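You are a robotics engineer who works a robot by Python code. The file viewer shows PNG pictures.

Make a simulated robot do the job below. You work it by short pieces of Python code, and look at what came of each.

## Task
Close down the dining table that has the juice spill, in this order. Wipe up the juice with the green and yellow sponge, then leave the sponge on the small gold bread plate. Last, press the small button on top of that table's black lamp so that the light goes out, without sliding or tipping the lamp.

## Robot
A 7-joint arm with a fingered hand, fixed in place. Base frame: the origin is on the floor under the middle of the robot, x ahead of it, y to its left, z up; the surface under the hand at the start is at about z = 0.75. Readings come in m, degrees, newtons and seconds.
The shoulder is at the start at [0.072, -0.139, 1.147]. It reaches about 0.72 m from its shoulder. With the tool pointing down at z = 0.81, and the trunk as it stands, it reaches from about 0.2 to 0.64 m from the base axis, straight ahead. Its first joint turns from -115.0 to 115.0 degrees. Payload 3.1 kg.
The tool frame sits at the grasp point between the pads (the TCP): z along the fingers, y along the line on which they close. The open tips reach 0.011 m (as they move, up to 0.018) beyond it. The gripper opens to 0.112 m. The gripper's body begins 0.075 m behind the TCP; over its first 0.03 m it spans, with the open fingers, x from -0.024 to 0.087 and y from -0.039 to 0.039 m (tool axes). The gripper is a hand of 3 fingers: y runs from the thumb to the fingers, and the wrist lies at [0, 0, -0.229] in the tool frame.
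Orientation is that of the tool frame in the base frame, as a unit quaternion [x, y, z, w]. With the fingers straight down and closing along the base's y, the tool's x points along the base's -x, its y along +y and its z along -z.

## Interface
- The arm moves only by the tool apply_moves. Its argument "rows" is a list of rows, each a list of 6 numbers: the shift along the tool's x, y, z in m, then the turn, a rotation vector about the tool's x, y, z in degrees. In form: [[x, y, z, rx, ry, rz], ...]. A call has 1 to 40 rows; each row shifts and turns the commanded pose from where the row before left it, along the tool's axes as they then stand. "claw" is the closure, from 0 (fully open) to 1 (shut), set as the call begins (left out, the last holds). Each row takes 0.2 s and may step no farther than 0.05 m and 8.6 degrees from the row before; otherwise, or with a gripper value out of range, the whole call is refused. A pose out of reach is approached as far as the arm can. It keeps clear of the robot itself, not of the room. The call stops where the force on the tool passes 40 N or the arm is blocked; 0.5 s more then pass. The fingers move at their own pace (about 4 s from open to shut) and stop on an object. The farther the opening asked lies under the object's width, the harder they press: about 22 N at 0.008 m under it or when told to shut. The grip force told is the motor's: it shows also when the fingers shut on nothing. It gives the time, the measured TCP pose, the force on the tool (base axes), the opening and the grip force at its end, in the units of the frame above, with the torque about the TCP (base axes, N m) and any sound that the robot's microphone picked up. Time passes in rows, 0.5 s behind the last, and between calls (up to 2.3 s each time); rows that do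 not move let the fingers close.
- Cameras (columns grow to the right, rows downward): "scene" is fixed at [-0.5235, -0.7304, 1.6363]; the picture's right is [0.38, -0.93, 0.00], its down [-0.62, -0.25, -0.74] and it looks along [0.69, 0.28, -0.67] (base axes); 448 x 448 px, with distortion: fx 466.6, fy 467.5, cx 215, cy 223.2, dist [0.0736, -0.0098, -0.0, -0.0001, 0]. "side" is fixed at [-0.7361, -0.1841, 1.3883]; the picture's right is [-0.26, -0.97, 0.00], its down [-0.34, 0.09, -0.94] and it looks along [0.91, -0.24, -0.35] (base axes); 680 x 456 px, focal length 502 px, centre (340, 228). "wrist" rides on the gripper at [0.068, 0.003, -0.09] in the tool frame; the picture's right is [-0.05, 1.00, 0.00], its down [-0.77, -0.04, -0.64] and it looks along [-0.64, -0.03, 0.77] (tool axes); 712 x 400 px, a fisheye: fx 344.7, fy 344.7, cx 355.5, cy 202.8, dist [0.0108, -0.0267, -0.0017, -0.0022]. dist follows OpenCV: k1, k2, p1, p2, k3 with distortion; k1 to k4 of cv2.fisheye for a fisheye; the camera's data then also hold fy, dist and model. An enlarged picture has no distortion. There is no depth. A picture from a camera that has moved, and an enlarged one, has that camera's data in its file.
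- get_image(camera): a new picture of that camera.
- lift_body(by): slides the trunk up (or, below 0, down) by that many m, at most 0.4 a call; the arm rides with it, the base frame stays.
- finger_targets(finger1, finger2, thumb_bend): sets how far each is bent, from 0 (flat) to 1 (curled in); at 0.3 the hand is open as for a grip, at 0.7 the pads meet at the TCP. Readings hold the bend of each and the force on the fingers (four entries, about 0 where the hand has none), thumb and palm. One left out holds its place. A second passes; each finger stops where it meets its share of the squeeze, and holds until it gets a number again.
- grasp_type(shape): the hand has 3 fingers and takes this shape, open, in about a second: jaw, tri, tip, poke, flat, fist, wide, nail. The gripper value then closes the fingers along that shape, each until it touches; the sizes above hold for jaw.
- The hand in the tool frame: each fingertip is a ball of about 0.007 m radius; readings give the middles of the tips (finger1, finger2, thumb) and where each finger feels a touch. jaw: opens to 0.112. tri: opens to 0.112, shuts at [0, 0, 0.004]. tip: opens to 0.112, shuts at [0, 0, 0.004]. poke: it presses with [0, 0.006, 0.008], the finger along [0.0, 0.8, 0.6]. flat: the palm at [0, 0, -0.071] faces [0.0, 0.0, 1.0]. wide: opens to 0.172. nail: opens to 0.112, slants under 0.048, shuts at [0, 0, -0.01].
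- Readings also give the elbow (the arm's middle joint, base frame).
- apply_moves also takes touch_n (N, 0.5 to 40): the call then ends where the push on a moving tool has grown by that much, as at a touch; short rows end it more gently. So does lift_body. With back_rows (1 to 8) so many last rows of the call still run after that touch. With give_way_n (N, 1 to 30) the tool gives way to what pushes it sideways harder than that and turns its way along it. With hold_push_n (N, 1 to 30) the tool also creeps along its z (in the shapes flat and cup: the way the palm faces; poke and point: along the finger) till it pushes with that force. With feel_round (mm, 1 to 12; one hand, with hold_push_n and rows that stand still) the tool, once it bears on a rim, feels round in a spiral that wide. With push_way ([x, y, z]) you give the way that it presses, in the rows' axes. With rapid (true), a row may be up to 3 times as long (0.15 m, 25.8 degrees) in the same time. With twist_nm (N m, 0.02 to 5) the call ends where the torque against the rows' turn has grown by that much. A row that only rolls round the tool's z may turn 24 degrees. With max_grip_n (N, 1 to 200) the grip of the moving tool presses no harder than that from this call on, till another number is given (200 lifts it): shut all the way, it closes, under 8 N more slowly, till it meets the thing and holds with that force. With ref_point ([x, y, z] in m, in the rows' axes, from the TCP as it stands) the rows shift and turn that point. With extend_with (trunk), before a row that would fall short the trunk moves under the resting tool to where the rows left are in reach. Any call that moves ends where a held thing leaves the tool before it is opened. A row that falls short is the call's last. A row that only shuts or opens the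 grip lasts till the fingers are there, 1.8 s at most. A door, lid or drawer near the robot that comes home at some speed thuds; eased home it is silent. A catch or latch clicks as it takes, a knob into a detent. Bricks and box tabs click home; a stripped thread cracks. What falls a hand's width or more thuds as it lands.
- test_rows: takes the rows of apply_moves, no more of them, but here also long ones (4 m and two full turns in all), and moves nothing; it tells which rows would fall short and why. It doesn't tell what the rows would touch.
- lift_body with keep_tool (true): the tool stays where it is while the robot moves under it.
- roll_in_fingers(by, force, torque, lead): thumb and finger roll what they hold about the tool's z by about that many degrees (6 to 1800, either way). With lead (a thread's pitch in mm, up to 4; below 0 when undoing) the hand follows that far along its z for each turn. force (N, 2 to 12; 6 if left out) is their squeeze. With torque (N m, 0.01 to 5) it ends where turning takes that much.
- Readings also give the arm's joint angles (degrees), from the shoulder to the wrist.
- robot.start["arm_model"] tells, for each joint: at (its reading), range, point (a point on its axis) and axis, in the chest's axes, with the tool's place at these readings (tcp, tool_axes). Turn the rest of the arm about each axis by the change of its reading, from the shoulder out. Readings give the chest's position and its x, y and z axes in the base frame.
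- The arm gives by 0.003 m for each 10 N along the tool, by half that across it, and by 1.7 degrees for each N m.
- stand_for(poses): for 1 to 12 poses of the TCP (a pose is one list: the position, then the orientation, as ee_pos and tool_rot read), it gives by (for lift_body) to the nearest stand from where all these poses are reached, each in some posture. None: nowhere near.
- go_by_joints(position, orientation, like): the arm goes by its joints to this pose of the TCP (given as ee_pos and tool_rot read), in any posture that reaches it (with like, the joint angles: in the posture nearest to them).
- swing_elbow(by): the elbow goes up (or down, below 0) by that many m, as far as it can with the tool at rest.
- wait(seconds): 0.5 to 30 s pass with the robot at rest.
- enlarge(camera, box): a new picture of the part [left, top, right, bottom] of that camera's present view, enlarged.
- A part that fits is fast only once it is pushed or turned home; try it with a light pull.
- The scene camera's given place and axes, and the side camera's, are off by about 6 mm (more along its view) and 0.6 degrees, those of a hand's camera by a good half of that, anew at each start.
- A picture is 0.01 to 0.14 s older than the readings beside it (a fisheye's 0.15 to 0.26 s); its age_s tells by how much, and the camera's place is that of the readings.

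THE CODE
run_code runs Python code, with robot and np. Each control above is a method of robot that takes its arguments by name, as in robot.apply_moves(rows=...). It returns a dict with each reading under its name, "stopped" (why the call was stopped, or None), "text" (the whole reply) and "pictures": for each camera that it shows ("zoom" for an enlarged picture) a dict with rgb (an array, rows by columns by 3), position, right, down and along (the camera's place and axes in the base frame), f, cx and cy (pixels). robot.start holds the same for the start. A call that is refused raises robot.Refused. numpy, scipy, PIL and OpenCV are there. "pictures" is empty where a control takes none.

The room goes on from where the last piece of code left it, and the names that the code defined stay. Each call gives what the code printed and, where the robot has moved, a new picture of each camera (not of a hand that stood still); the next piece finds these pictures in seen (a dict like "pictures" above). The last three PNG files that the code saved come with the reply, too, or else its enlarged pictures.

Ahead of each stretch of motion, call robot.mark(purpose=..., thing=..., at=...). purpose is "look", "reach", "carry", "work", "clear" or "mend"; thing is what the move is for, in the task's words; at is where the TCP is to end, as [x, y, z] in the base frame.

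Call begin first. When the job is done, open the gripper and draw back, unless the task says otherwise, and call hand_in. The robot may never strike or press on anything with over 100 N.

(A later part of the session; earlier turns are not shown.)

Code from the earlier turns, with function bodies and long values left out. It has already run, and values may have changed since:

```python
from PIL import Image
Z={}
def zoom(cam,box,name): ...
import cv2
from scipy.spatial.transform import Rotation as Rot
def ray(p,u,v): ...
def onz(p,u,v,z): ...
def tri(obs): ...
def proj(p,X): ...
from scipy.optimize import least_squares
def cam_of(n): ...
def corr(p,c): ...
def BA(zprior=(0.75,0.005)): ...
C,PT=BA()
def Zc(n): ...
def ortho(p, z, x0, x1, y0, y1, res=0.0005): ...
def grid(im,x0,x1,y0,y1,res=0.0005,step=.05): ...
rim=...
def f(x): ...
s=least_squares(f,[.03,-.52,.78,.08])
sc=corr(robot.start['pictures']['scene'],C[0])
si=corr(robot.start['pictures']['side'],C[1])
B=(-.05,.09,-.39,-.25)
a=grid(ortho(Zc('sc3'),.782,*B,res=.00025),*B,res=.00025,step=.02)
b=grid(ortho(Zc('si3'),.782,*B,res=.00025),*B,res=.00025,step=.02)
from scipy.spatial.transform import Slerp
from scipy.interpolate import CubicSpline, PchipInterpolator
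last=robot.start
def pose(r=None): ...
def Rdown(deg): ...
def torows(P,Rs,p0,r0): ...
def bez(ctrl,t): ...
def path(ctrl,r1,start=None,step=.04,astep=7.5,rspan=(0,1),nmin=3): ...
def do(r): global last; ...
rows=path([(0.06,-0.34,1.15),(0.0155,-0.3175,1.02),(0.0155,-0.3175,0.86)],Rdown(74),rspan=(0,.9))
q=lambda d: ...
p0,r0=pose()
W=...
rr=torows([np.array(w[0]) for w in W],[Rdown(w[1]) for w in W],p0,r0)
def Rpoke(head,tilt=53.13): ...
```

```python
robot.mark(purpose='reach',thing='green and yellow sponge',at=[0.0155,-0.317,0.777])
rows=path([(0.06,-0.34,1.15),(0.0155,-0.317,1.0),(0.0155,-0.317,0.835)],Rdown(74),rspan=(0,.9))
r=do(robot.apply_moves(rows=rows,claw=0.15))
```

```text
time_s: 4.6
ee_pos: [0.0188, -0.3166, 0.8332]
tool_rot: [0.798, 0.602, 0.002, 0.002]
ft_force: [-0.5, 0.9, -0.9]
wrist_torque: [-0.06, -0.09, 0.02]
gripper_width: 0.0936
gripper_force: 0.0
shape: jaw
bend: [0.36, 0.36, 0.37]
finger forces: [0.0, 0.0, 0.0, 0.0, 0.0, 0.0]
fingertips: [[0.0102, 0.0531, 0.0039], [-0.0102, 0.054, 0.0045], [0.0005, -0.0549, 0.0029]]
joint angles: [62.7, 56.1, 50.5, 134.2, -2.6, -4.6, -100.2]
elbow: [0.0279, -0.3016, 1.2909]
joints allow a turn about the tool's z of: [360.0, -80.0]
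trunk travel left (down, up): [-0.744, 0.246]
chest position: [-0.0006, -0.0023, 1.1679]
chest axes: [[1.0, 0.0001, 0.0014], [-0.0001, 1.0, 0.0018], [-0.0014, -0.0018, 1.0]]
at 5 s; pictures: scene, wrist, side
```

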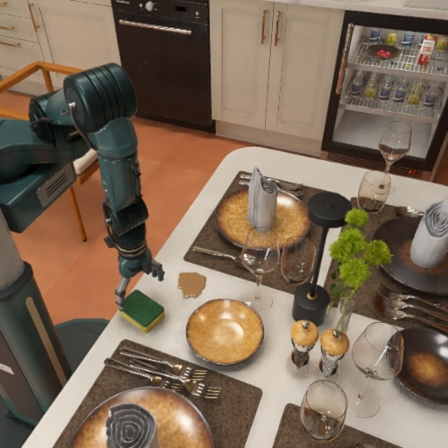

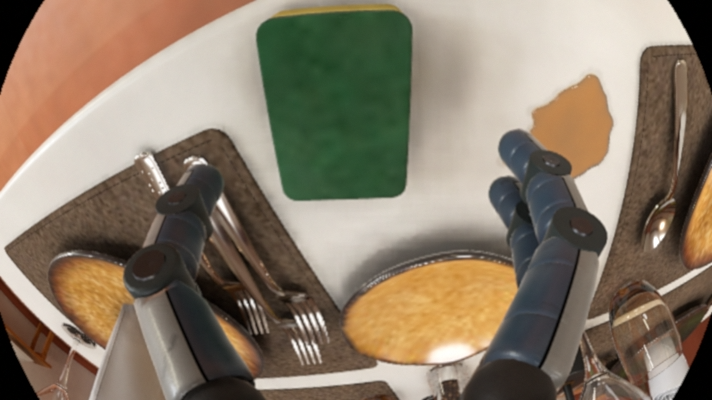

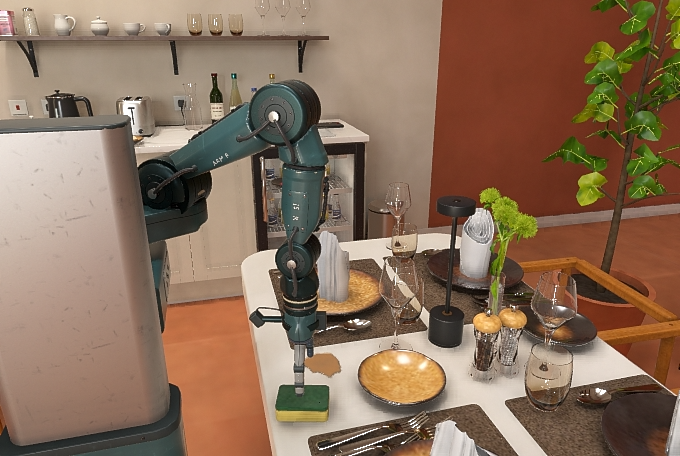

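```python
g=robot.get_image(camera='wrist');print(g['text'])
Z['wA']=g['pictures']['wrist']
print({a:b for a,b in Z['wA'].items() if a!='rgb'})
B=(-.05,.09,-.39,-.25)
a=grid(ortho(Zc('wA'),.782,*B,res=.00025),*B,res=.00025,step=.02)
B=(.07,.21,-.45,-.31)
b=grid(ortho(Zc('wA'),.752,*B,res=.00025),*B,res=.00025,step=.02)
c=grid(ortho(Zc('w2'),.752,*B,res=.00025),*B,res=.00025,step=.02)
Image.fromarray(np.hstack([a,b,c])).save('o1.png')
zoom('scene',[100,240,200,340],'scg')
zoom('side',[240,325,390,425],'sig')
p,rq=pose();T=p+rq.apply(last['fingertips']);print(T,proj(Zc('scg'),T),proj(Zc('sig'),T))
```

```text
taken
{'position': array([ 0.0402, -0.2519,  0.9211]), 'right': array([ 0.9471, -0.321 ,  0.0045]), 'down': array([-0.2507, -0.7307,  0.635 ]), 'along': array([-0.2005, -0.6025, -0.7726]), 'f': 344.7, 'cx': 355.5, 'cy': 202.8, 'fy': 344.7, 'dist': array([ 0.0108, -0.0267, -0.0017, -0.0022]), 'model': 'fisheye', 'age_s': 0.166}
scg (448, 448, 3) {'position': array([-0.5235, -0.7304,  1.6363]), 'right': array([ 0.3758, -0.9267,  0.    ]), 'down': array([-0.6228, -0.2526, -0.7404]), 'along': array([ 0.6862,  0.2783, -0.6721]), 'f': 2099.7, 'cx': 515.1, 'cy': -74.7, 'age_s': 0.037}
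sig (456, 680, 3) {'position': array([-0.7361, -0.1841,  1.3883]), 'right': array([-0.2552, -0.9669,  0.    ]), 'down': array([-0.3369,  0.0889, -0.9373]), 'along': array([ 0.9063, -0.2392, -0.3484]), 'f': 2276.0, 'cx': 453.3, 'cy': -438.4, 'age_s': 0.034}
[[ 0.0727 -0.3214  0.8296]
 [ 0.0679 -0.3412  0.829 ]
 [-0.0338 -0.301   0.83  ]] [[233.9933 160.5892]
 [264.4408 179.0312]
 [ 91.2632 303.453 ]] [[266.5032 140.7194]
 [315.3404 141.244 ]
 [265.1058 309.3524]]
at 5 s; pictures: o1.png, scg.png, sig.png
```

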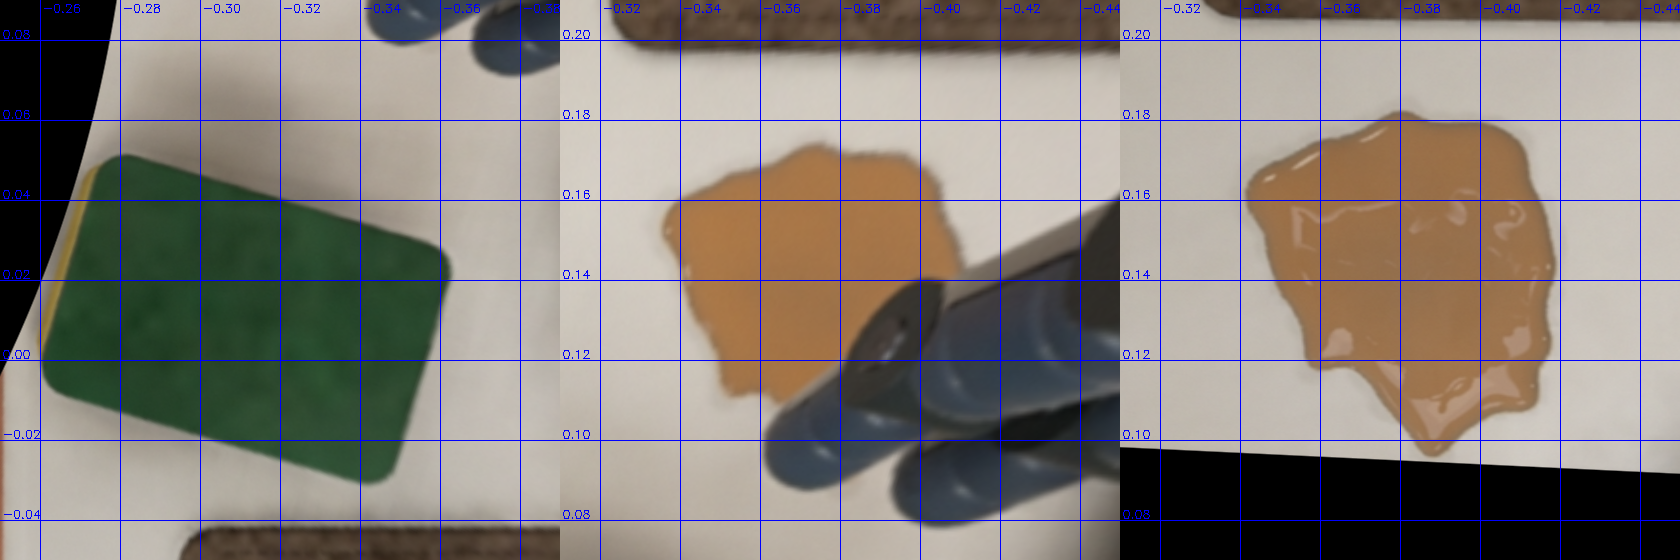

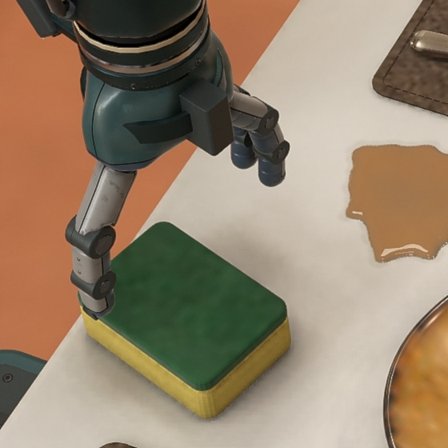

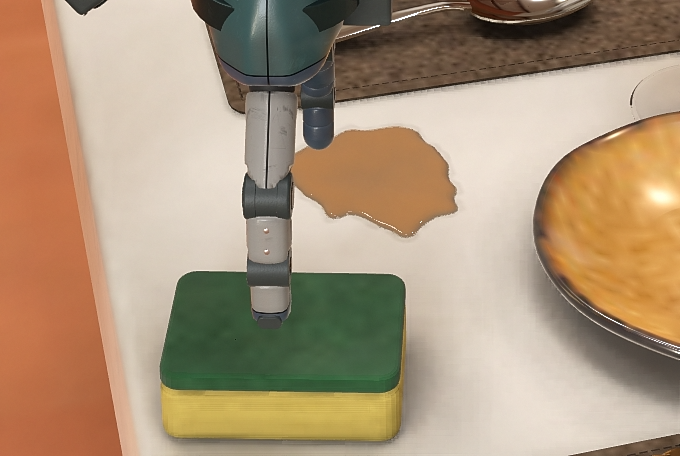

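```python
robot.mark(purpose='reach',thing='green and yellow sponge',at=[0.011,-0.313,0.771])
rows=path([(0.011,-0.313,0.81),(0.011,-0.313,0.771)],Rdown(74),step=.02)
r=do(robot.apply_moves(rows=rows))
if not r['stopped'] and abs(r['ft_force'][2])<4:
    r=do(robot.apply_moves(rows=[[0]*6]*2,claw=1.0,max_grip_n=15))
zoom('side',[240,335,390,435],'sig')
```

```text
time_s: 6.6
ee_pos: [0.0073, -0.3127, 0.773]
tool_rot: [0.798, 0.602, -0.002, 0.001]
ft_force: [1.0, -0.3, 0.2]
wrist_torque: [-0.02, 0.0, 0.0]
gripper_width: 0.0936
gripper_force: 0.1
shape: jaw
bend: [0.36, 0.36, 0.37]
finger forces: [0.0, 0.0, 0.1, 0.0, 0.0, 0.1]
fingertips: [[0.0102, 0.0531, 0.0039], [-0.0102, 0.054, 0.0045], [0.0005, -0.0549, 0.0029]]
joint angles: [63.8, 57.3, 66.4, 124.9, 0.1, -11.6, -105.3]
elbow: [0.0033, -0.321, 1.2284]
joints allow a turn about the tool's z of: [360.0, -70.0]
trunk travel left (down, up): [-0.744, 0.246]
chest position: [-0.0001, -0.0019, 1.1679]
chest axes: [[1.0, 0.0, 0.0008], [0.0, 1.0, 0.0014], [-0.0008, -0.0014, 1.0]]
time_s: 12.3
ee_pos: [0.0071, -0.3127, 0.7733]
tool_rot: [0.798, 0.602, -0.002, 0.001]
ft_force: [-0.3, 0.2, 1.1]
mean force: [0.24, -0.02, 0.36]
wrist_torque: [0.02, 0.04, 0.03]
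gripper_width: 0.0268
gripper_force: 14.7
shape: jaw
bend: [0.72, 0.72, 0.5]
finger forces: [0.0, 0.1, 0.0, 0.0, 0.0, 0.0]
fingertips: [[0.0099, 0.0024, 0.0026], [-0.01, 0.0025, 0.0033], [0.0006, -0.0362, 0.0027]]
joint angles: [63.8, 57.3, 66.3, 125.0, 0.4, -11.6, -105.5]
elbow: [0.0033, -0.321, 1.2284]
joints allow a turn about the tool's z of: [360.0, -70.0]
trunk travel left (down, up): [-0.744, 0.246]
chest position: [-0.0002, -0.0018, 1.1679]
chest axes: [[1.0, 0.0, 0.0009], [0.0, 1.0, 0.0013], [-0.0009, -0.0013, 1.0]]
sig (456, 680, 3) {'position': array([-0.7361, -0.1841,  1.3883]), 'right': array([-0.2552, -0.9669,  0.    ]), 'down': array([-0.3369,  0.0889, -0.9373]), 'along': array([ 0.9063, -0.2392, -0.3484]), 'f': 2276.0, 'cx': 453.3, 'cy': -483.7, 'age_s': 0.041}
at 12 s; pictures: scene, wrist, side, sig.png
```

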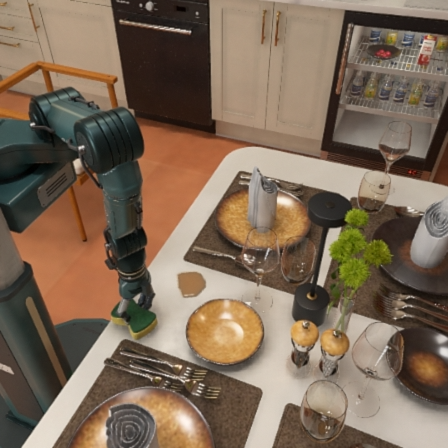

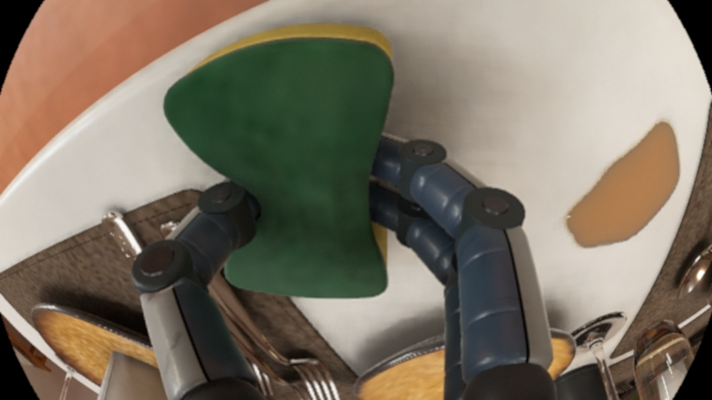

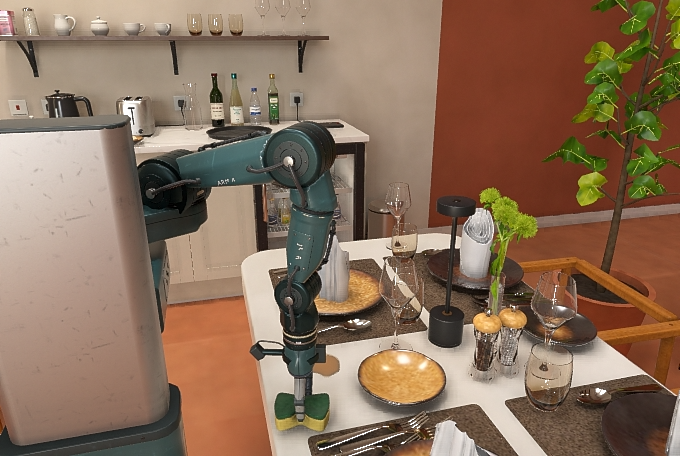

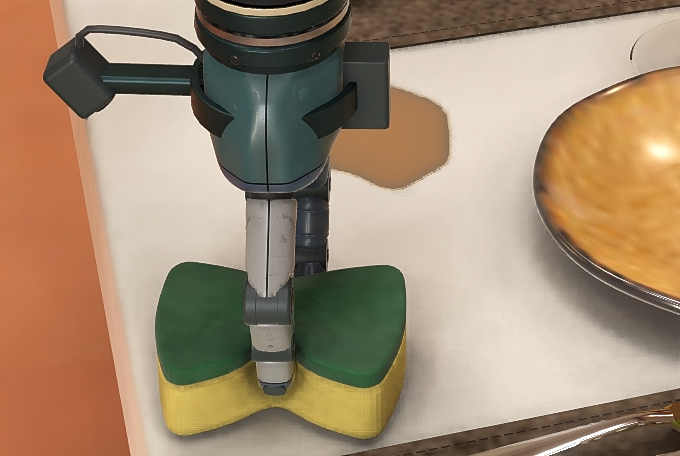

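```python
zoom('scene',[155,245,235,325],'sc6')
zoom('scene',[95,275,175,355],'sc7')
Z['wB']=robot.get_image(camera='wrist')['pictures']['wrist']
B=(.07,.21,-.45,-.31)
ims=[grid(ortho(Zc(n),z,*B,res=.00025),*B,res=.00025,step=.02) for n,z in(('sc4',.752),('sc6',.752),('wB',.75))]
Image.fromarray(np.hstack(ims)).save('o1.png')
B=(-.07,.07,-.38,-.24)
Image.fromarray(np.hstack([grid(ortho(Zc(n),z,*B,res=.00025),*B,res=.00025,step=.02) for n,z in(('sc7',.782),('wB',.78))])).save('o2.png')
```

```text
sc6 (448, 448, 3) {'position': array([-0.5235, -0.7304,  1.6363]), 'right': array([ 0.3758, -0.9267,  0.    ]), 'down': array([-0.6228, -0.2526, -0.7404]), 'along': array([ 0.6862,  0.2783, -0.6721]), 'f': 2615.9, 'cx': 335.9, 'cy': -120.7, 'age_s': 0.044}
sc7 (448, 448, 3) {'position': array([-0.5235, -0.7304,  1.6363]), 'right': array([ 0.3758, -0.9267,  0.    ]), 'down': array([-0.6228, -0.2526, -0.7404]), 'along': array([ 0.6862,  0.2783, -0.6721]), 'f': 2626.8, 'cx': 671.4, 'cy': -288.9, 'age_s': 0.044}
at 12 s; pictures: sc7.png, o1.png, o2.png
```

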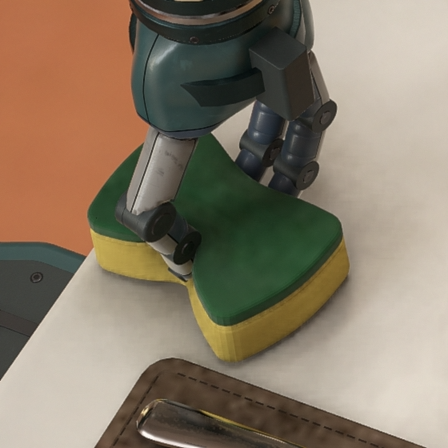

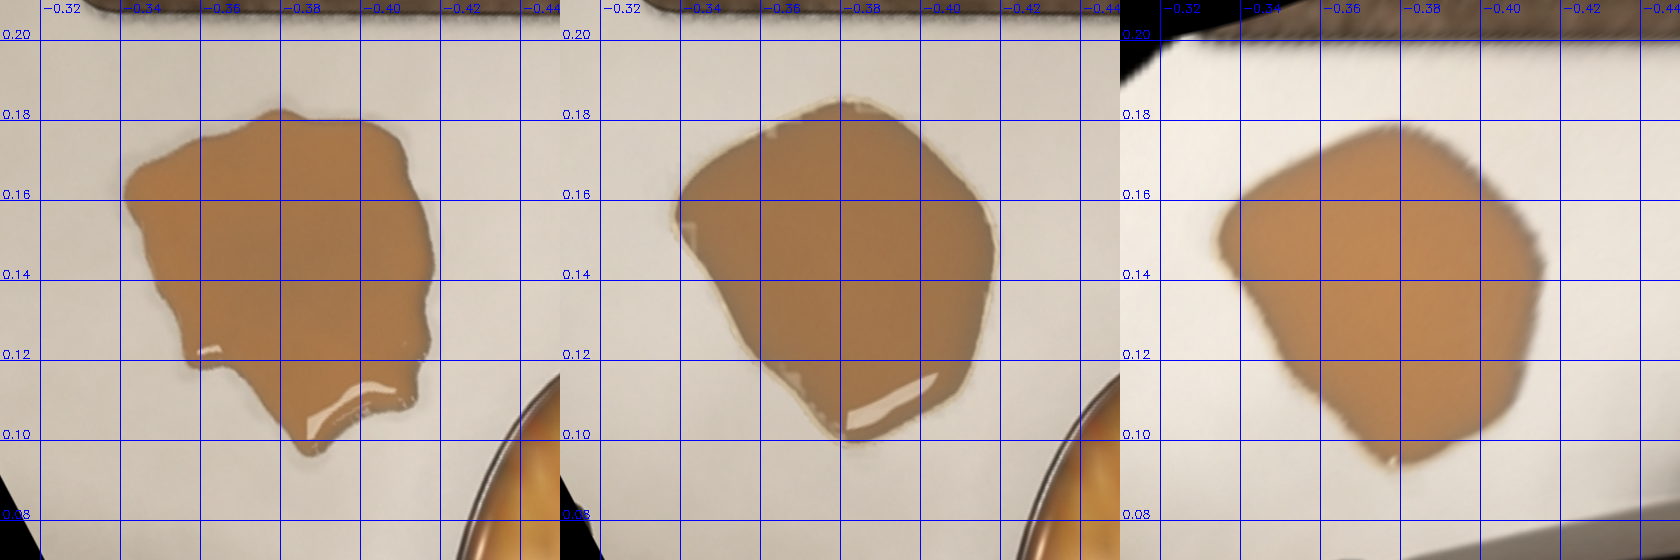

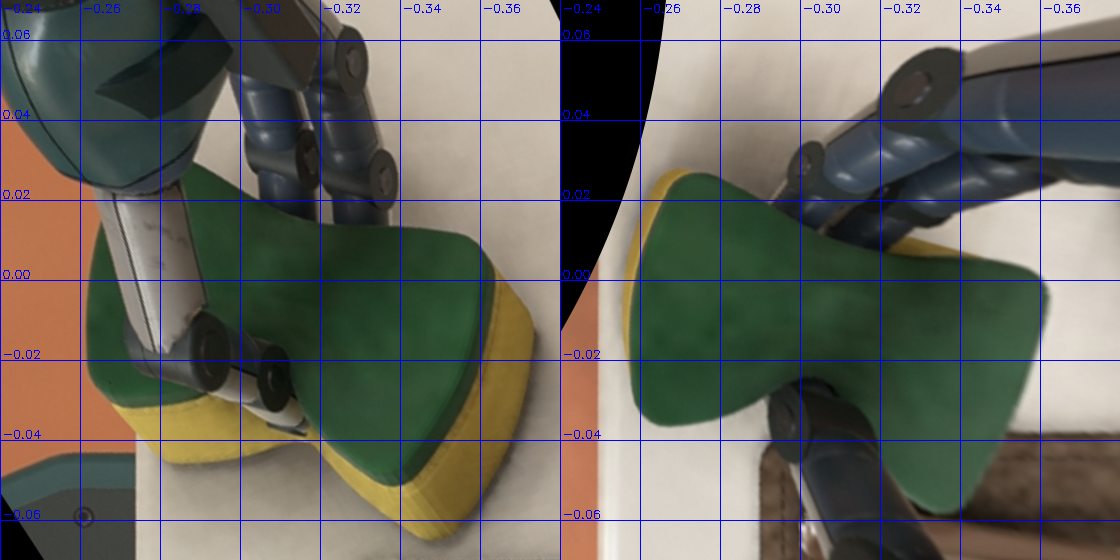

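```python
robot.mark(purpose='carry',thing='green and yellow sponge',at=[0.158,-0.375,0.795])
rows=path([(0.007,-0.313,0.825),(0.13,-0.37,0.825),(0.158,-0.375,0.795)],Rdown(90),step=.025,rspan=(.1,.9))
r=do(robot.apply_moves(rows=rows,claw=0.58))
zoom('scene',[140,220,240,320],'sc7')
zoom('side',[260,300,395,390],'sig')
```

```text
time_s: 14.8
ee_pos: [0.1619, -0.3742, 0.7928]
tool_rot: [0.707, 0.707, 0.003, -0.003]
ft_force: [0.2, -0.5, -0.2]
wrist_torque: [0.04, -0.01, 0.02]
gripper_width: 0.0432
gripper_force: 0.3
shape: jaw
bend: [0.55, 0.56, 0.53]
finger forces: [0.0, 0.1, 0.0, 0.0, 0.1, 0.0]
fingertips: [[0.0103, 0.0286, 0.0053], [-0.0104, 0.026, 0.0052], [-0.0002, -0.0314, 0.0039]]
joint angles: [61.0, 21.5, 61.6, 118.6, 3.1, 0.2, -85.7]
elbow: [0.1553, -0.3465, 1.251]
joints allow a turn about the tool's z of: [360.0, -270.0]
trunk travel left (down, up): [-0.744, 0.246]
chest position: [0.0003, -0.0029, 1.1673]
chest axes: [[1.0, 0.0, 0.0002], [0.0, 1.0, 0.0019], [-0.0002, -0.0019, 1.0]]
sc7 (448, 448, 3) {'position': array([-0.5235, -0.7304,  1.6363]), 'right': array([ 0.3758, -0.9267,  0.    ]), 'down': array([-0.6228, -0.2526, -0.7404]), 'along': array([ 0.6862,  0.2783, -0.6721]), 'f': 2092.7, 'cx': 335.7, 'cy': 15.3, 'age_s': 0.05}
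sig (456, 680, 3) {'position': array([-0.7361, -0.1841,  1.3883]), 'right': array([-0.2552, -0.9669,  0.    ]), 'down': array([-0.3369,  0.0889, -0.9373]), 'along': array([ 0.9063, -0.2392, -0.3484]), 'f': 2528.9, 'cx': 403.0, 'cy': -361.3, 'age_s': 0.047}
at 15 s; pictures: scene, wrist, side, sc7.png, sig.png
```

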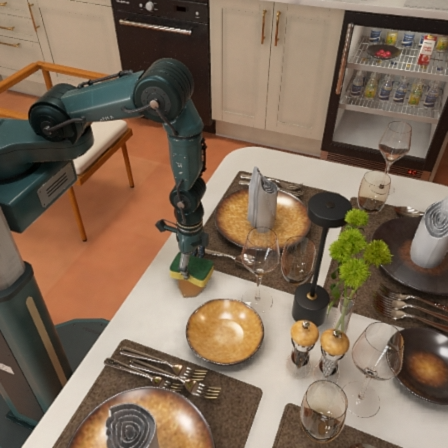

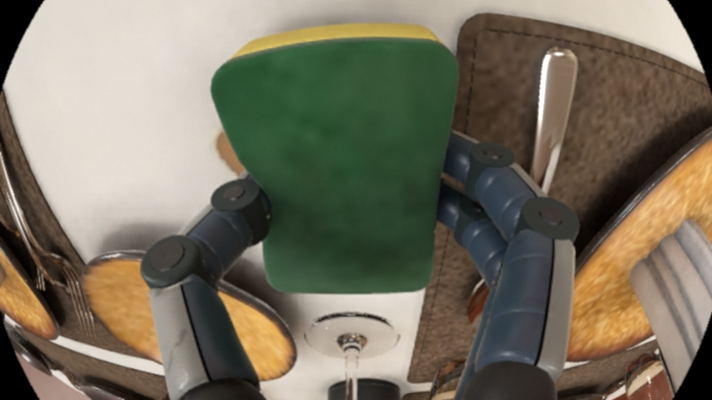

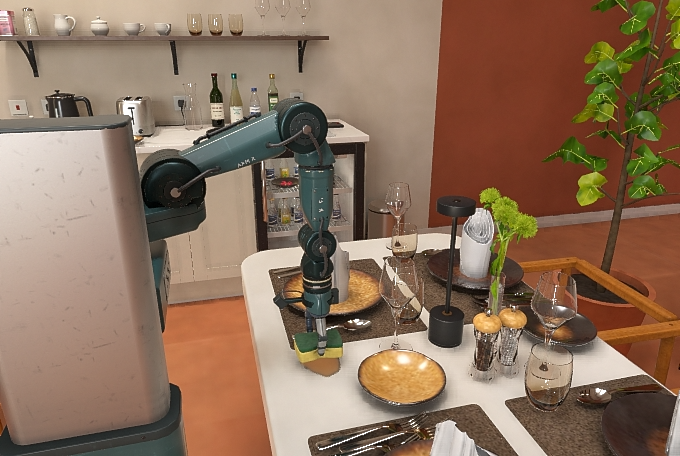

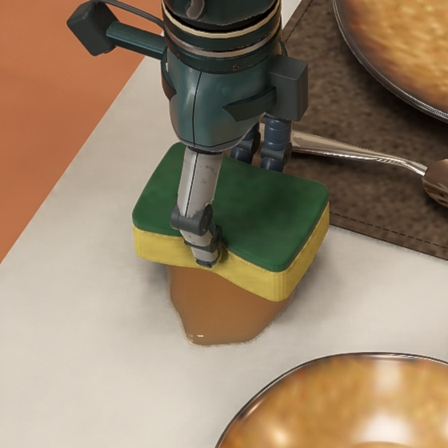

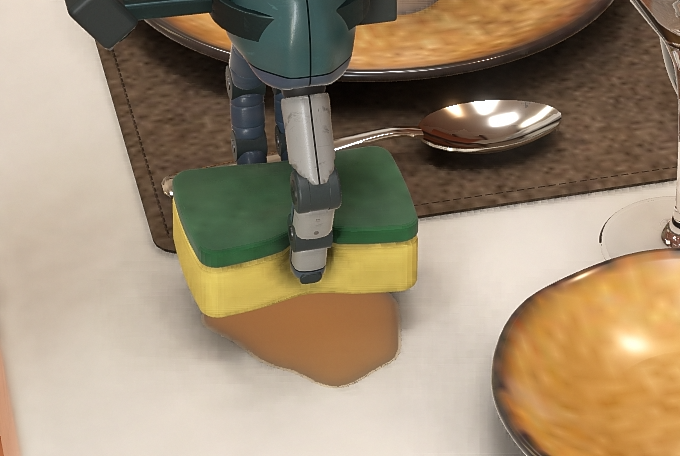

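```python
Z['wC']=robot.get_image(camera='wrist')['pictures']['wrist']
B=(.07,.22,-.45,-.31)
ims=[grid(ortho(Zc(n),z,*B,res=.00025),*B,res=.00025,step=.02) for n,z in(('wC',.7995),('wC',.75),('sc7',.8015))]
Image.fromarray(np.hstack(ims)).save('o1.png')
print(tri([(Zc('sig'),413,289),(Zc('sc7'),283,302)]),tri([(Zc('sig'),208,318),(Zc('sc7'),136,258)]))
print(tri([(Zc('sig'),310,268),(Zc('sc7'),207,254)]))
```

```text
(array([ 0.1302, -0.4221,  0.7701]), array([0., 0.])) (array([ 0.1273, -0.3356,  0.7729]), array([0.0008, 0.0008]))
(array([ 0.1307, -0.378 ,  0.7885]), array([0.0008, 0.0008]))
at 15 s; pictures: o1.png
```

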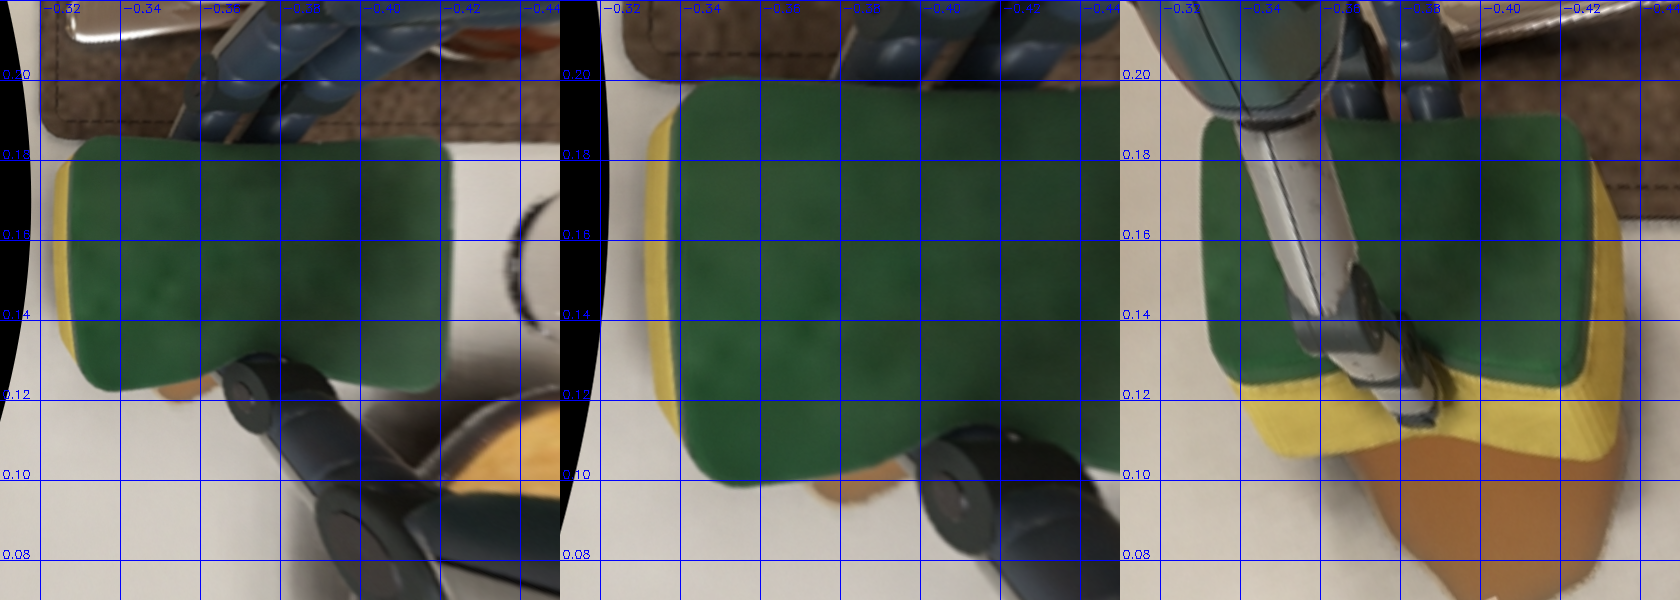

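```python
robot.mark(purpose='work',thing='juice spill',at=[0.165,-0.374,0.77])
rows=path([(0.165,-0.374,0.785),(0.165,-0.374,0.767)],Rdown(90),step=.005)
r=do(robot.apply_moves(rows=rows,touch_n=3.5))
zoom('side',[260,310,395,400],'sig')
```

```text
time_s: 17.2
ee_pos: [0.162, -0.3758, 0.7693]
tool_rot: [0.706, 0.708, -0.002, 0.0]
ft_force: [0.6, 1.0, 1.9]
wrist_torque: [0.0, -0.03, -0.02]
gripper_width: 0.0447
gripper_force: 0.2
shape: jaw
bend: [0.54, 0.55, 0.53]
finger forces: [0.0, 0.1, 0.0, 0.0, 0.0, 0.0]
fingertips: [[0.0099, 0.0285, 0.0048], [-0.01, 0.0277, 0.0049], [-0.0004, -0.0315, 0.004]]
joint angles: [61.6, 19.9, 67.1, 115.3, 7.5, -2.6, -89.1]
elbow: [0.16, -0.351, 1.2299]
joints allow a turn about the tool's z of: [360.0, -100.0]
trunk travel left (down, up): [-0.744, 0.246]
chest position: [0.0004, -0.0024, 1.1673]
chest axes: [[1.0, 0.0, 0.0], [0.0, 1.0, 0.0013], [0.0, -0.0013, 1.0]]
stopped in row 8: the force on the tool changed by as much as was asked; the commanded pose now lies on the row's line, as far along as the tool got
sig (456, 680, 3) {'position': array([-0.7361, -0.1841,  1.3883]), 'right': array([-0.2552, -0.9669,  0.    ]), 'down': array([-0.3369,  0.0889, -0.9373]), 'along': array([ 0.9063, -0.2392, -0.3484]), 'f': 2528.9, 'cx': 403.0, 'cy': -411.7, 'age_s': 0.038}
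at 17 s; pictures: scene, wrist, side, sig.png
```

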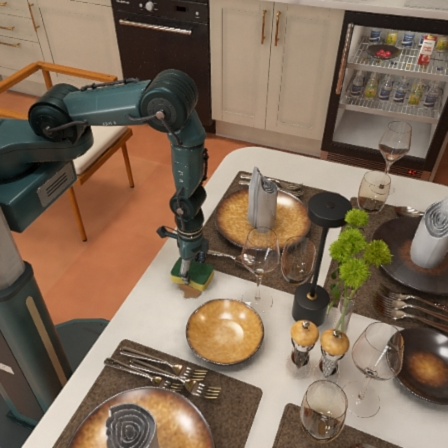

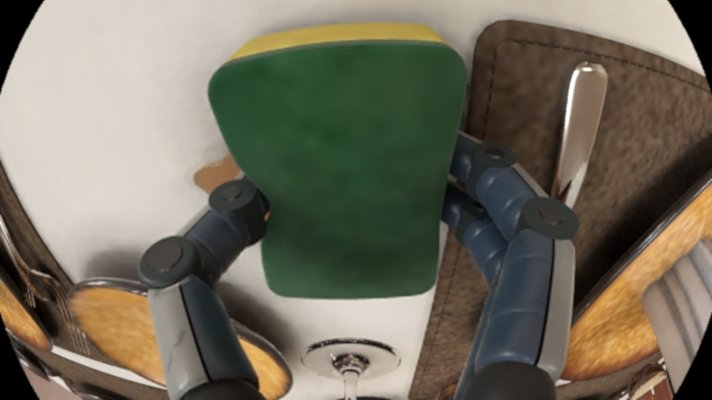

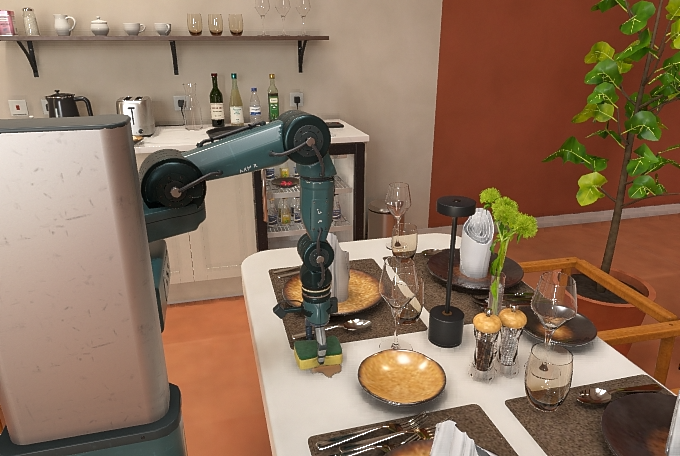

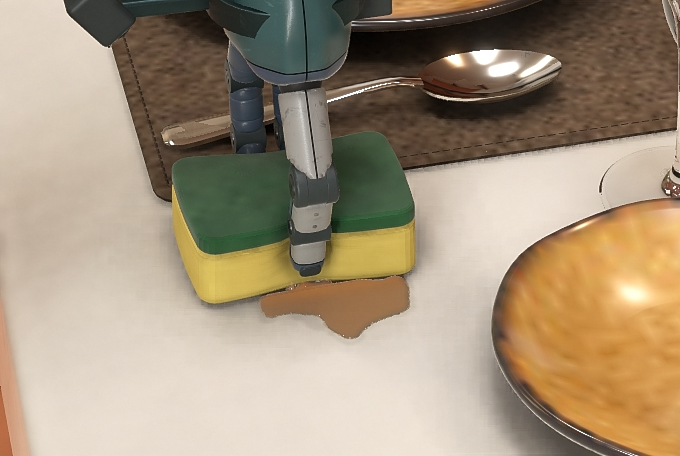

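```python
def stroke(pts,step=.006,start=None):
    p0,r0=start or pose()
    pts=np.array([p0[:2]]+list(pts));s=np.r_[0,np.cumsum(np.linalg.norm(np.diff(pts,axis=0),axis=1))]
    f=PchipInterpolator(s,pts);n=min(40,int(np.ceil(s[-1]/step)))
    Q=f(np.linspace(0,s[-1],n+1)[1:]);P=np.c_[Q,np.full(n,p0[2])]
    cl=min(np.hypot(max(x-.039-.028,0),y-.049+.512)-.086 for x,y in Q);print('rows',n,'plate clearance',cl)
    R=Rdown(90)
    return torows(P,[R]*n,p0,R)
robot.mark(purpose='work',thing='juice spill',at=[0.058,-0.356,0.769])
rows=stroke([(0.14,-0.375),(0.112,-0.373),(0.085,-0.365),(0.058,-0.356)],step=.005)
r=do(robot.apply_moves(rows=rows,hold_push_n=3))
zoom('scene',[150,240,240,330],'sc7')
zoom('side',[260,320,395,410],'sig')
zoom('wrist',[400,40,700,300],'wz')
```

```text
rows 22 plate clearance 0.012501253434403461
time_s: 22.1
ee_pos: [0.0582, -0.3552, 0.7688]
tool_rot: [0.706, 0.708, -0.002, 0.0]
ft_force: [2.1, -0.5, 3.1]
wrist_torque: [-0.03, -0.07, 0.0]
gripper_width: 0.0448
gripper_force: 0.4
shape: jaw
bend: [0.54, 0.55, 0.53]
finger forces: [0.1, 0.0, 0.1, 0.0, 0.1, 0.0]
fingertips: [[0.0099, 0.0285, 0.0048], [-0.01, 0.0277, 0.0049], [-0.0004, -0.0315, 0.004]]
joint angles: [74.1, 25.7, 67.1, 123.1, 1.3, -10.5, -101.1]
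elbow: [0.0587, -0.3614, 1.2284]
joints allow a turn about the tool's z of: [360.0, -80.0]
trunk travel left (down, up): [-0.744, 0.246]
chest position: [-0.0002, -0.0025, 1.1673]
chest axes: [[1.0, 0.0, 0.0005], [0.0, 1.0, 0.0015], [-0.0005, -0.0015, 1.0]]
sc7 (448, 448, 3) {'position': array([-0.5235, -0.7304,  1.6363]), 'right': array([ 0.3758, -0.9267,  0.    ]), 'down': array([-0.6228, -0.2526, -0.7404]), 'along': array([ 0.6862,  0.2783, -0.6721]), 'f': 2325.3, 'cx': 323.3, 'cy': -82.3, 'age_s': 0.019}
sig (456, 680, 3) {'position': array([-0.7361, -0.1841,  1.3883]), 'right': array([-0.2552, -0.9669,  0.    ]), 'down': array([-0.3369,  0.0889, -0.9373]), 'along': array([ 0.9063, -0.2392, -0.3484]), 'f': 2528.9, 'cx': 403.0, 'cy': -462.1, 'age_s': 0.049}
wz (712, 712, 3) {'position': array([ 0.0617, -0.2872,  0.8578]), 'right': array([ 0.999 , -0.0455, -0.0034]), 'down': array([-0.0328, -0.7698,  0.6374]), 'along': array([-0.0316, -0.6366, -0.7706]), 'f': 269.7, 'cx': 133.4, 'cy': 578.4, 'age_s': 0.181}
at 22 s; pictures: scene, wrist, side, sc7.png, sig.png, wz.png
```

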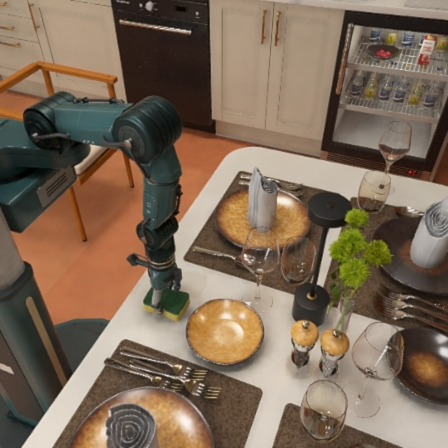

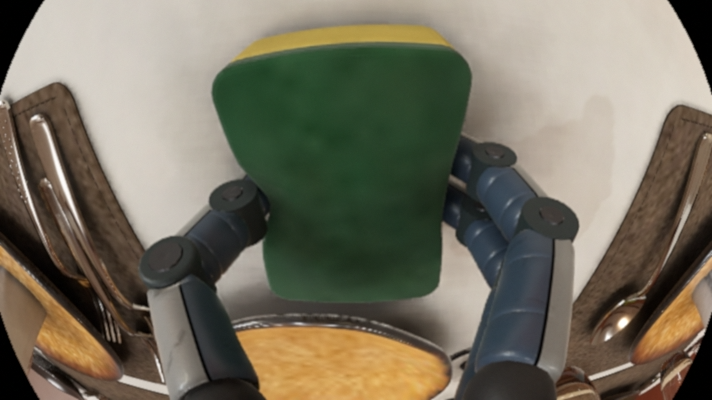

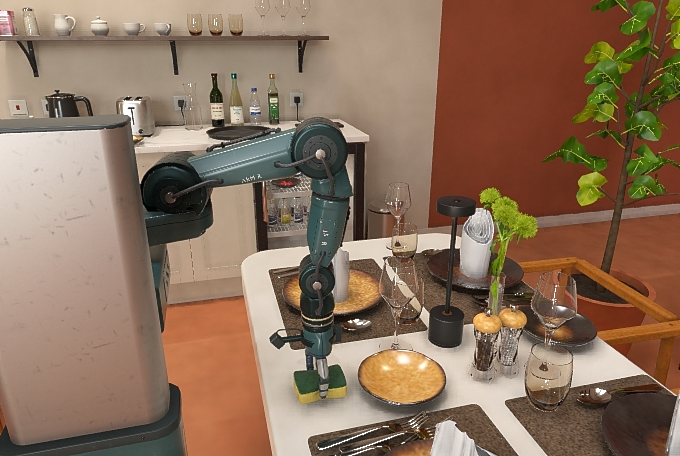

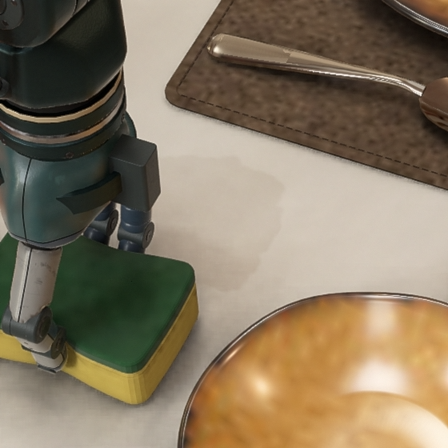

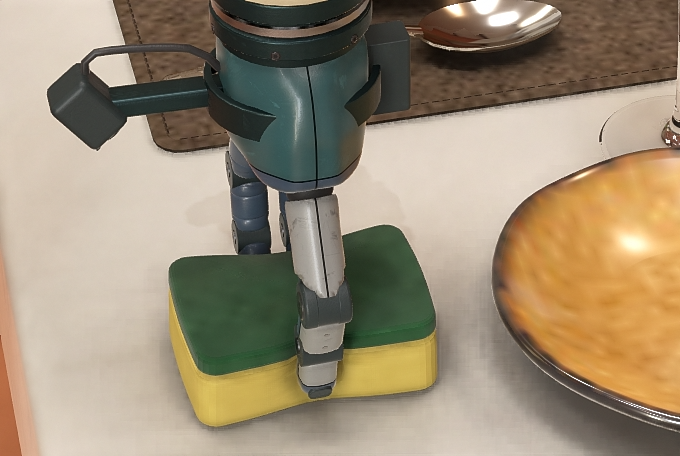

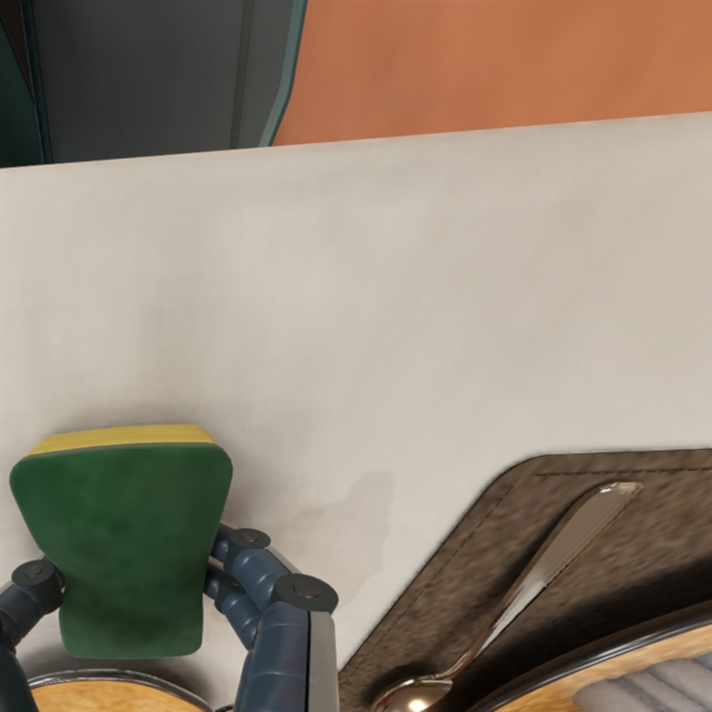

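```python
def avgzoom(cam,box,name,n=4):
    ps=[robot.enlarge(camera=cam,box=box)['pictures']['zoom'] for _ in range(n)]
    p=dict(ps[0]);p['rgb']=np.mean([q['rgb'] for q in ps],0).round().astype(np.uint8);Z[name]=p;return p
avgzoom('scene',[155,245,235,325],'sc8')
B=(.07,.21,-.45,-.31)
def enh(im):
    im=cv2.GaussianBlur(im.astype(np.float32),(0,0),2);m=np.median(im[100:300,470:540].reshape(-1,3),0)
    print('bg',m,'film',np.median(im[140:220,280:380].reshape(-1,3),0)/m)
    return np.clip((im/m-1)*900+190,0,255).astype(np.uint8)
Image.fromarray(np.hstack([grid(enh(ortho(Zc(n),.752,*B,res=.00025)),*B,res=.00025,step=.02) for n in('sc4','sc8')])).save('o1.png')
```

```text
bg [217.2728 207.0497 193.4637] film [0.7587 0.5699 0.3832]
bg [209.1858 197.9519 183.834 ] film [0.9499 0.9399 0.9245]
at 22 s; pictures: o1.png
```

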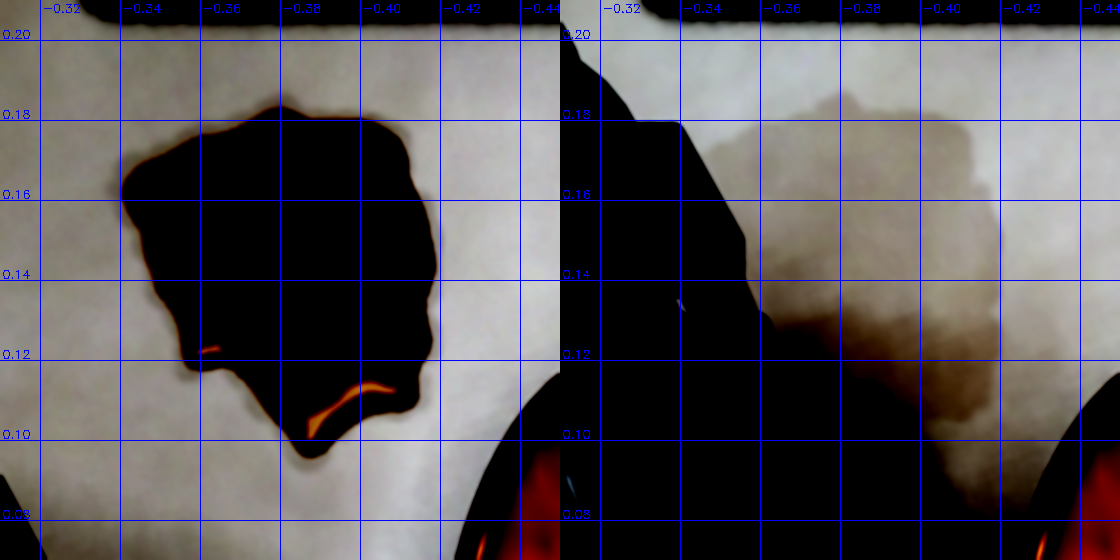

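```python
robot.mark(purpose='work',thing='juice spill',at=[0.058,-0.356,0.769])
rows=stroke([(0.085,-0.364),(0.115,-0.370),(0.145,-0.371),(0.168,-0.374),(0.145,-0.378),(0.112,-0.376),(0.085,-0.366),(0.058,-0.356)],step=.007)
r=do(robot.apply_moves(rows=rows,hold_push_n=4))
avgzoom('scene',[155,245,235,325],'sc9')
Image.fromarray(np.hstack([grid(enh(ortho(Zc(n),.752,*B,res=.00025)),*B,res=.00025,step=.02) for n in('sc8','sc9')])).save('o1.png')
zoom('scene',[150,240,240,330],'sc7')
zoom('side',[260,320,395,410],'sig')
```

```text
rows 33 plate clearance 0.010235333447274772
time_s: 29.2
ee_pos: [0.0584, -0.3566, 0.7672]
tool_rot: [0.706, 0.708, -0.002, 0.001]
ft_force: [1.8, -0.2, 3.2]
wrist_torque: [-0.06, -0.04, 0.0]
gripper_width: 0.0448
gripper_force: 0.0
shape: jaw
bend: [0.54, 0.55, 0.53]
finger forces: [0.1, 0.1, 0.1, 0.0, 0.2, 0.0]
fingertips: [[0.0099, 0.0285, 0.0048], [-0.01, 0.0277, 0.0049], [-0.0004, -0.0315, 0.004]]
joint angles: [74.7, 24.6, 67.4, 122.9, 1.2, -10.6, -100.6]
elbow: [0.0602, -0.3608, 1.2251]
joints allow a turn about the tool's z of: [360.0, -80.0]
trunk travel left (down, up): [-0.744, 0.246]
chest position: [-0.0016, -0.0019, 1.1669]
chest axes: [[1.0, 0.0, 0.0006], [0.0, 1.0, 0.0014], [-0.0006, -0.0014, 1.0]]
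bg [209.1858 197.9519 183.834 ] film [0.9499 0.9399 0.9245]
bg [209.1057 197.9216 183.7413] film [0.9641 0.9595 0.947 ]
sc7 (448, 448, 3) {'position': array([-0.5235, -0.7304,  1.6363]), 'right': array([ 0.3758, -0.9267,  0.    ]), 'down': array([-0.6228, -0.2526, -0.7404]), 'along': array([ 0.6862,  0.2783, -0.6721]), 'f': 2325.3, 'cx': 323.3, 'cy': -82.3, 'age_s': 0.035}
sig (456, 680, 3) {'position': array([-0.7361, -0.1841,  1.3883]), 'right': array([-0.2552, -0.9669,  0.    ]), 'down': array([-0.3369,  0.0889, -0.9373]), 'along': array([ 0.9063, -0.2392, -0.3484]), 'f': 2528.9, 'cx': 403.0, 'cy': -462.1, 'age_s': 0.032}
at 29 s; pictures: scene, wrist, side, o1.png, sc7.png, sig.png
```

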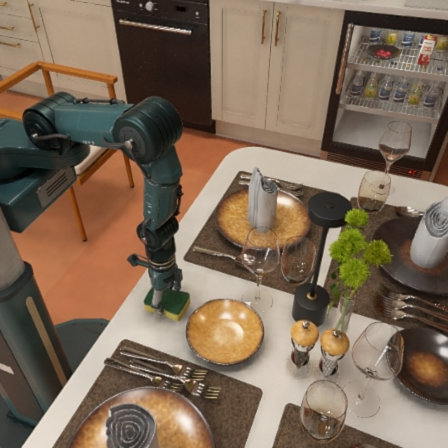

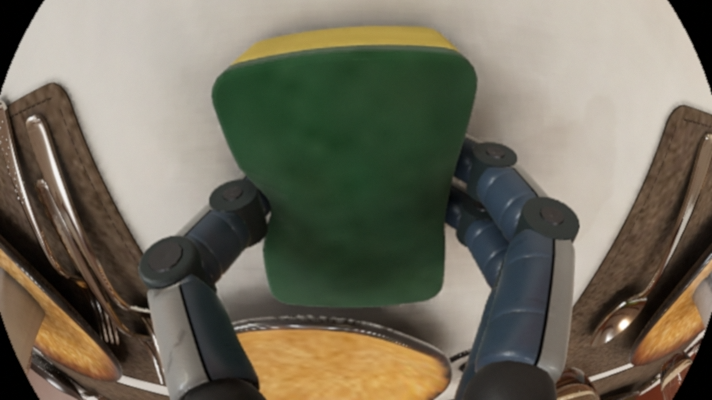

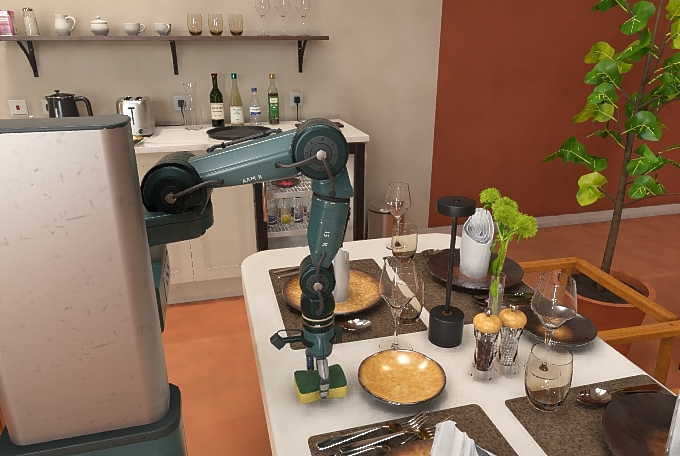

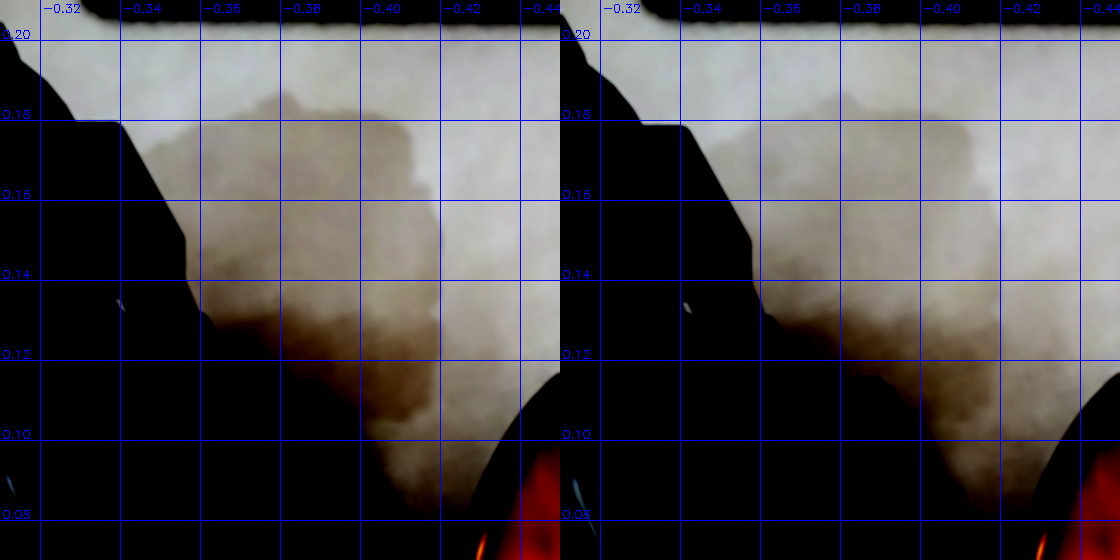

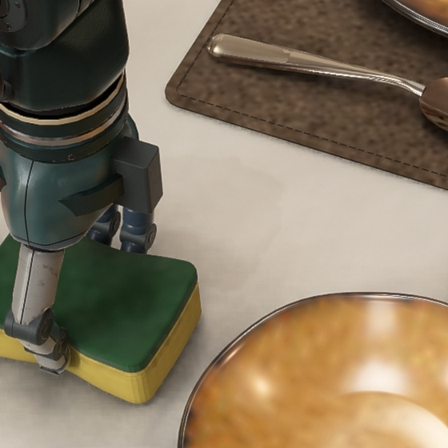

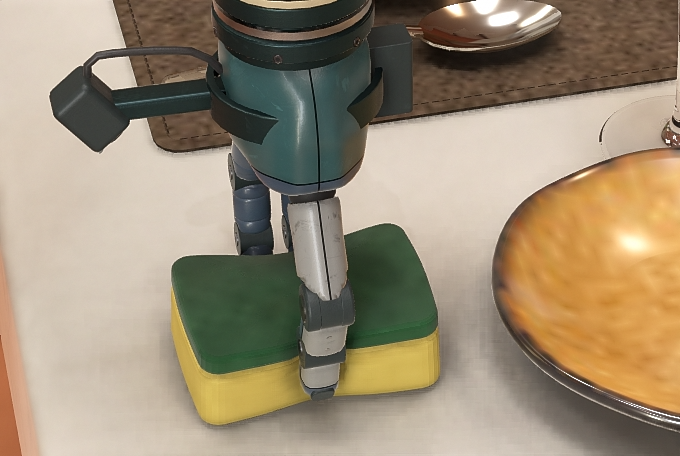

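```python
a,b=[cv2.GaussianBlur(ortho(Zc(n),.752,*B,res=.00025).astype(np.float32),(0,0),3) for n in('sc8','sc9')]
Image.fromarray(grid(np.clip((b/a-1)*4000+100,0,255).astype(np.uint8),*B,res=.00025,step=.02)).save('o1.png')
Z['wD']=robot.get_image(camera='wrist')['pictures']['wrist']
B2=(-.08,.14,-.62,-.30)
Image.fromarray(np.vstack([grid(ortho(Zc(n),.7757,*B2,res=.0004),*B2,res=.0004,step=.02) for n in('wA','wD')])).save('o2.png')
rows=path([(0.058,-0.357,0.85),(0.036,-0.48,0.85),(0.031,-0.511,0.84),(0.031,-0.511,0.805)],Rdown(90),step=.025)
p,rq=pose();pp=p.copy()
for w in rows:
    pp=pp+rq.apply(w[:3]);rq=rq*Rot.from_rotvec(w[3:],degrees=True);print(pp)
print(robot.test_rows(rows=rows+[[0,0,.032,0,0,0]])['text'])
```

```text
code21:3: RuntimeWarning: invalid value encountered in divide
  Image.fromarray(grid(np.clip((b/a-1)*4000+100,0,255).astype(np.uint8),*B,res=.00025,step=.02)).save('o1.png')
code21:3: RuntimeWarning: invalid value encountered in cast
  Image.fromarray(grid(np.clip((b/a-1)*4000+100,0,255).astype(np.uint8),*B,res=.00025,step=.02)).save('o1.png')
[ 0.0583 -0.3571  0.7751]
[ 0.0575 -0.3609  0.7903]
[ 0.0552 -0.3735  0.8099]
[ 0.0519 -0.3921  0.824 ]
[ 0.048  -0.4135  0.8331]
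[ 0.044  -0.4361  0.8382]
[ 0.0399 -0.4593  0.8396]
[ 0.0359 -0.4824  0.8368]
[ 0.0323 -0.503   0.8264]
[ 0.0311 -0.5103  0.8128]
[ 0.031 -0.511  0.805]
every row is in reach
fingertips at the last pose, as now bent (base frame): [[0.06, -0.501, 0.767], [0.059, -0.521, 0.767], [-0.001, -0.511, 0.768]]
at 29 s; pictures: scene, wrist, side, o1.png, o2.png
```

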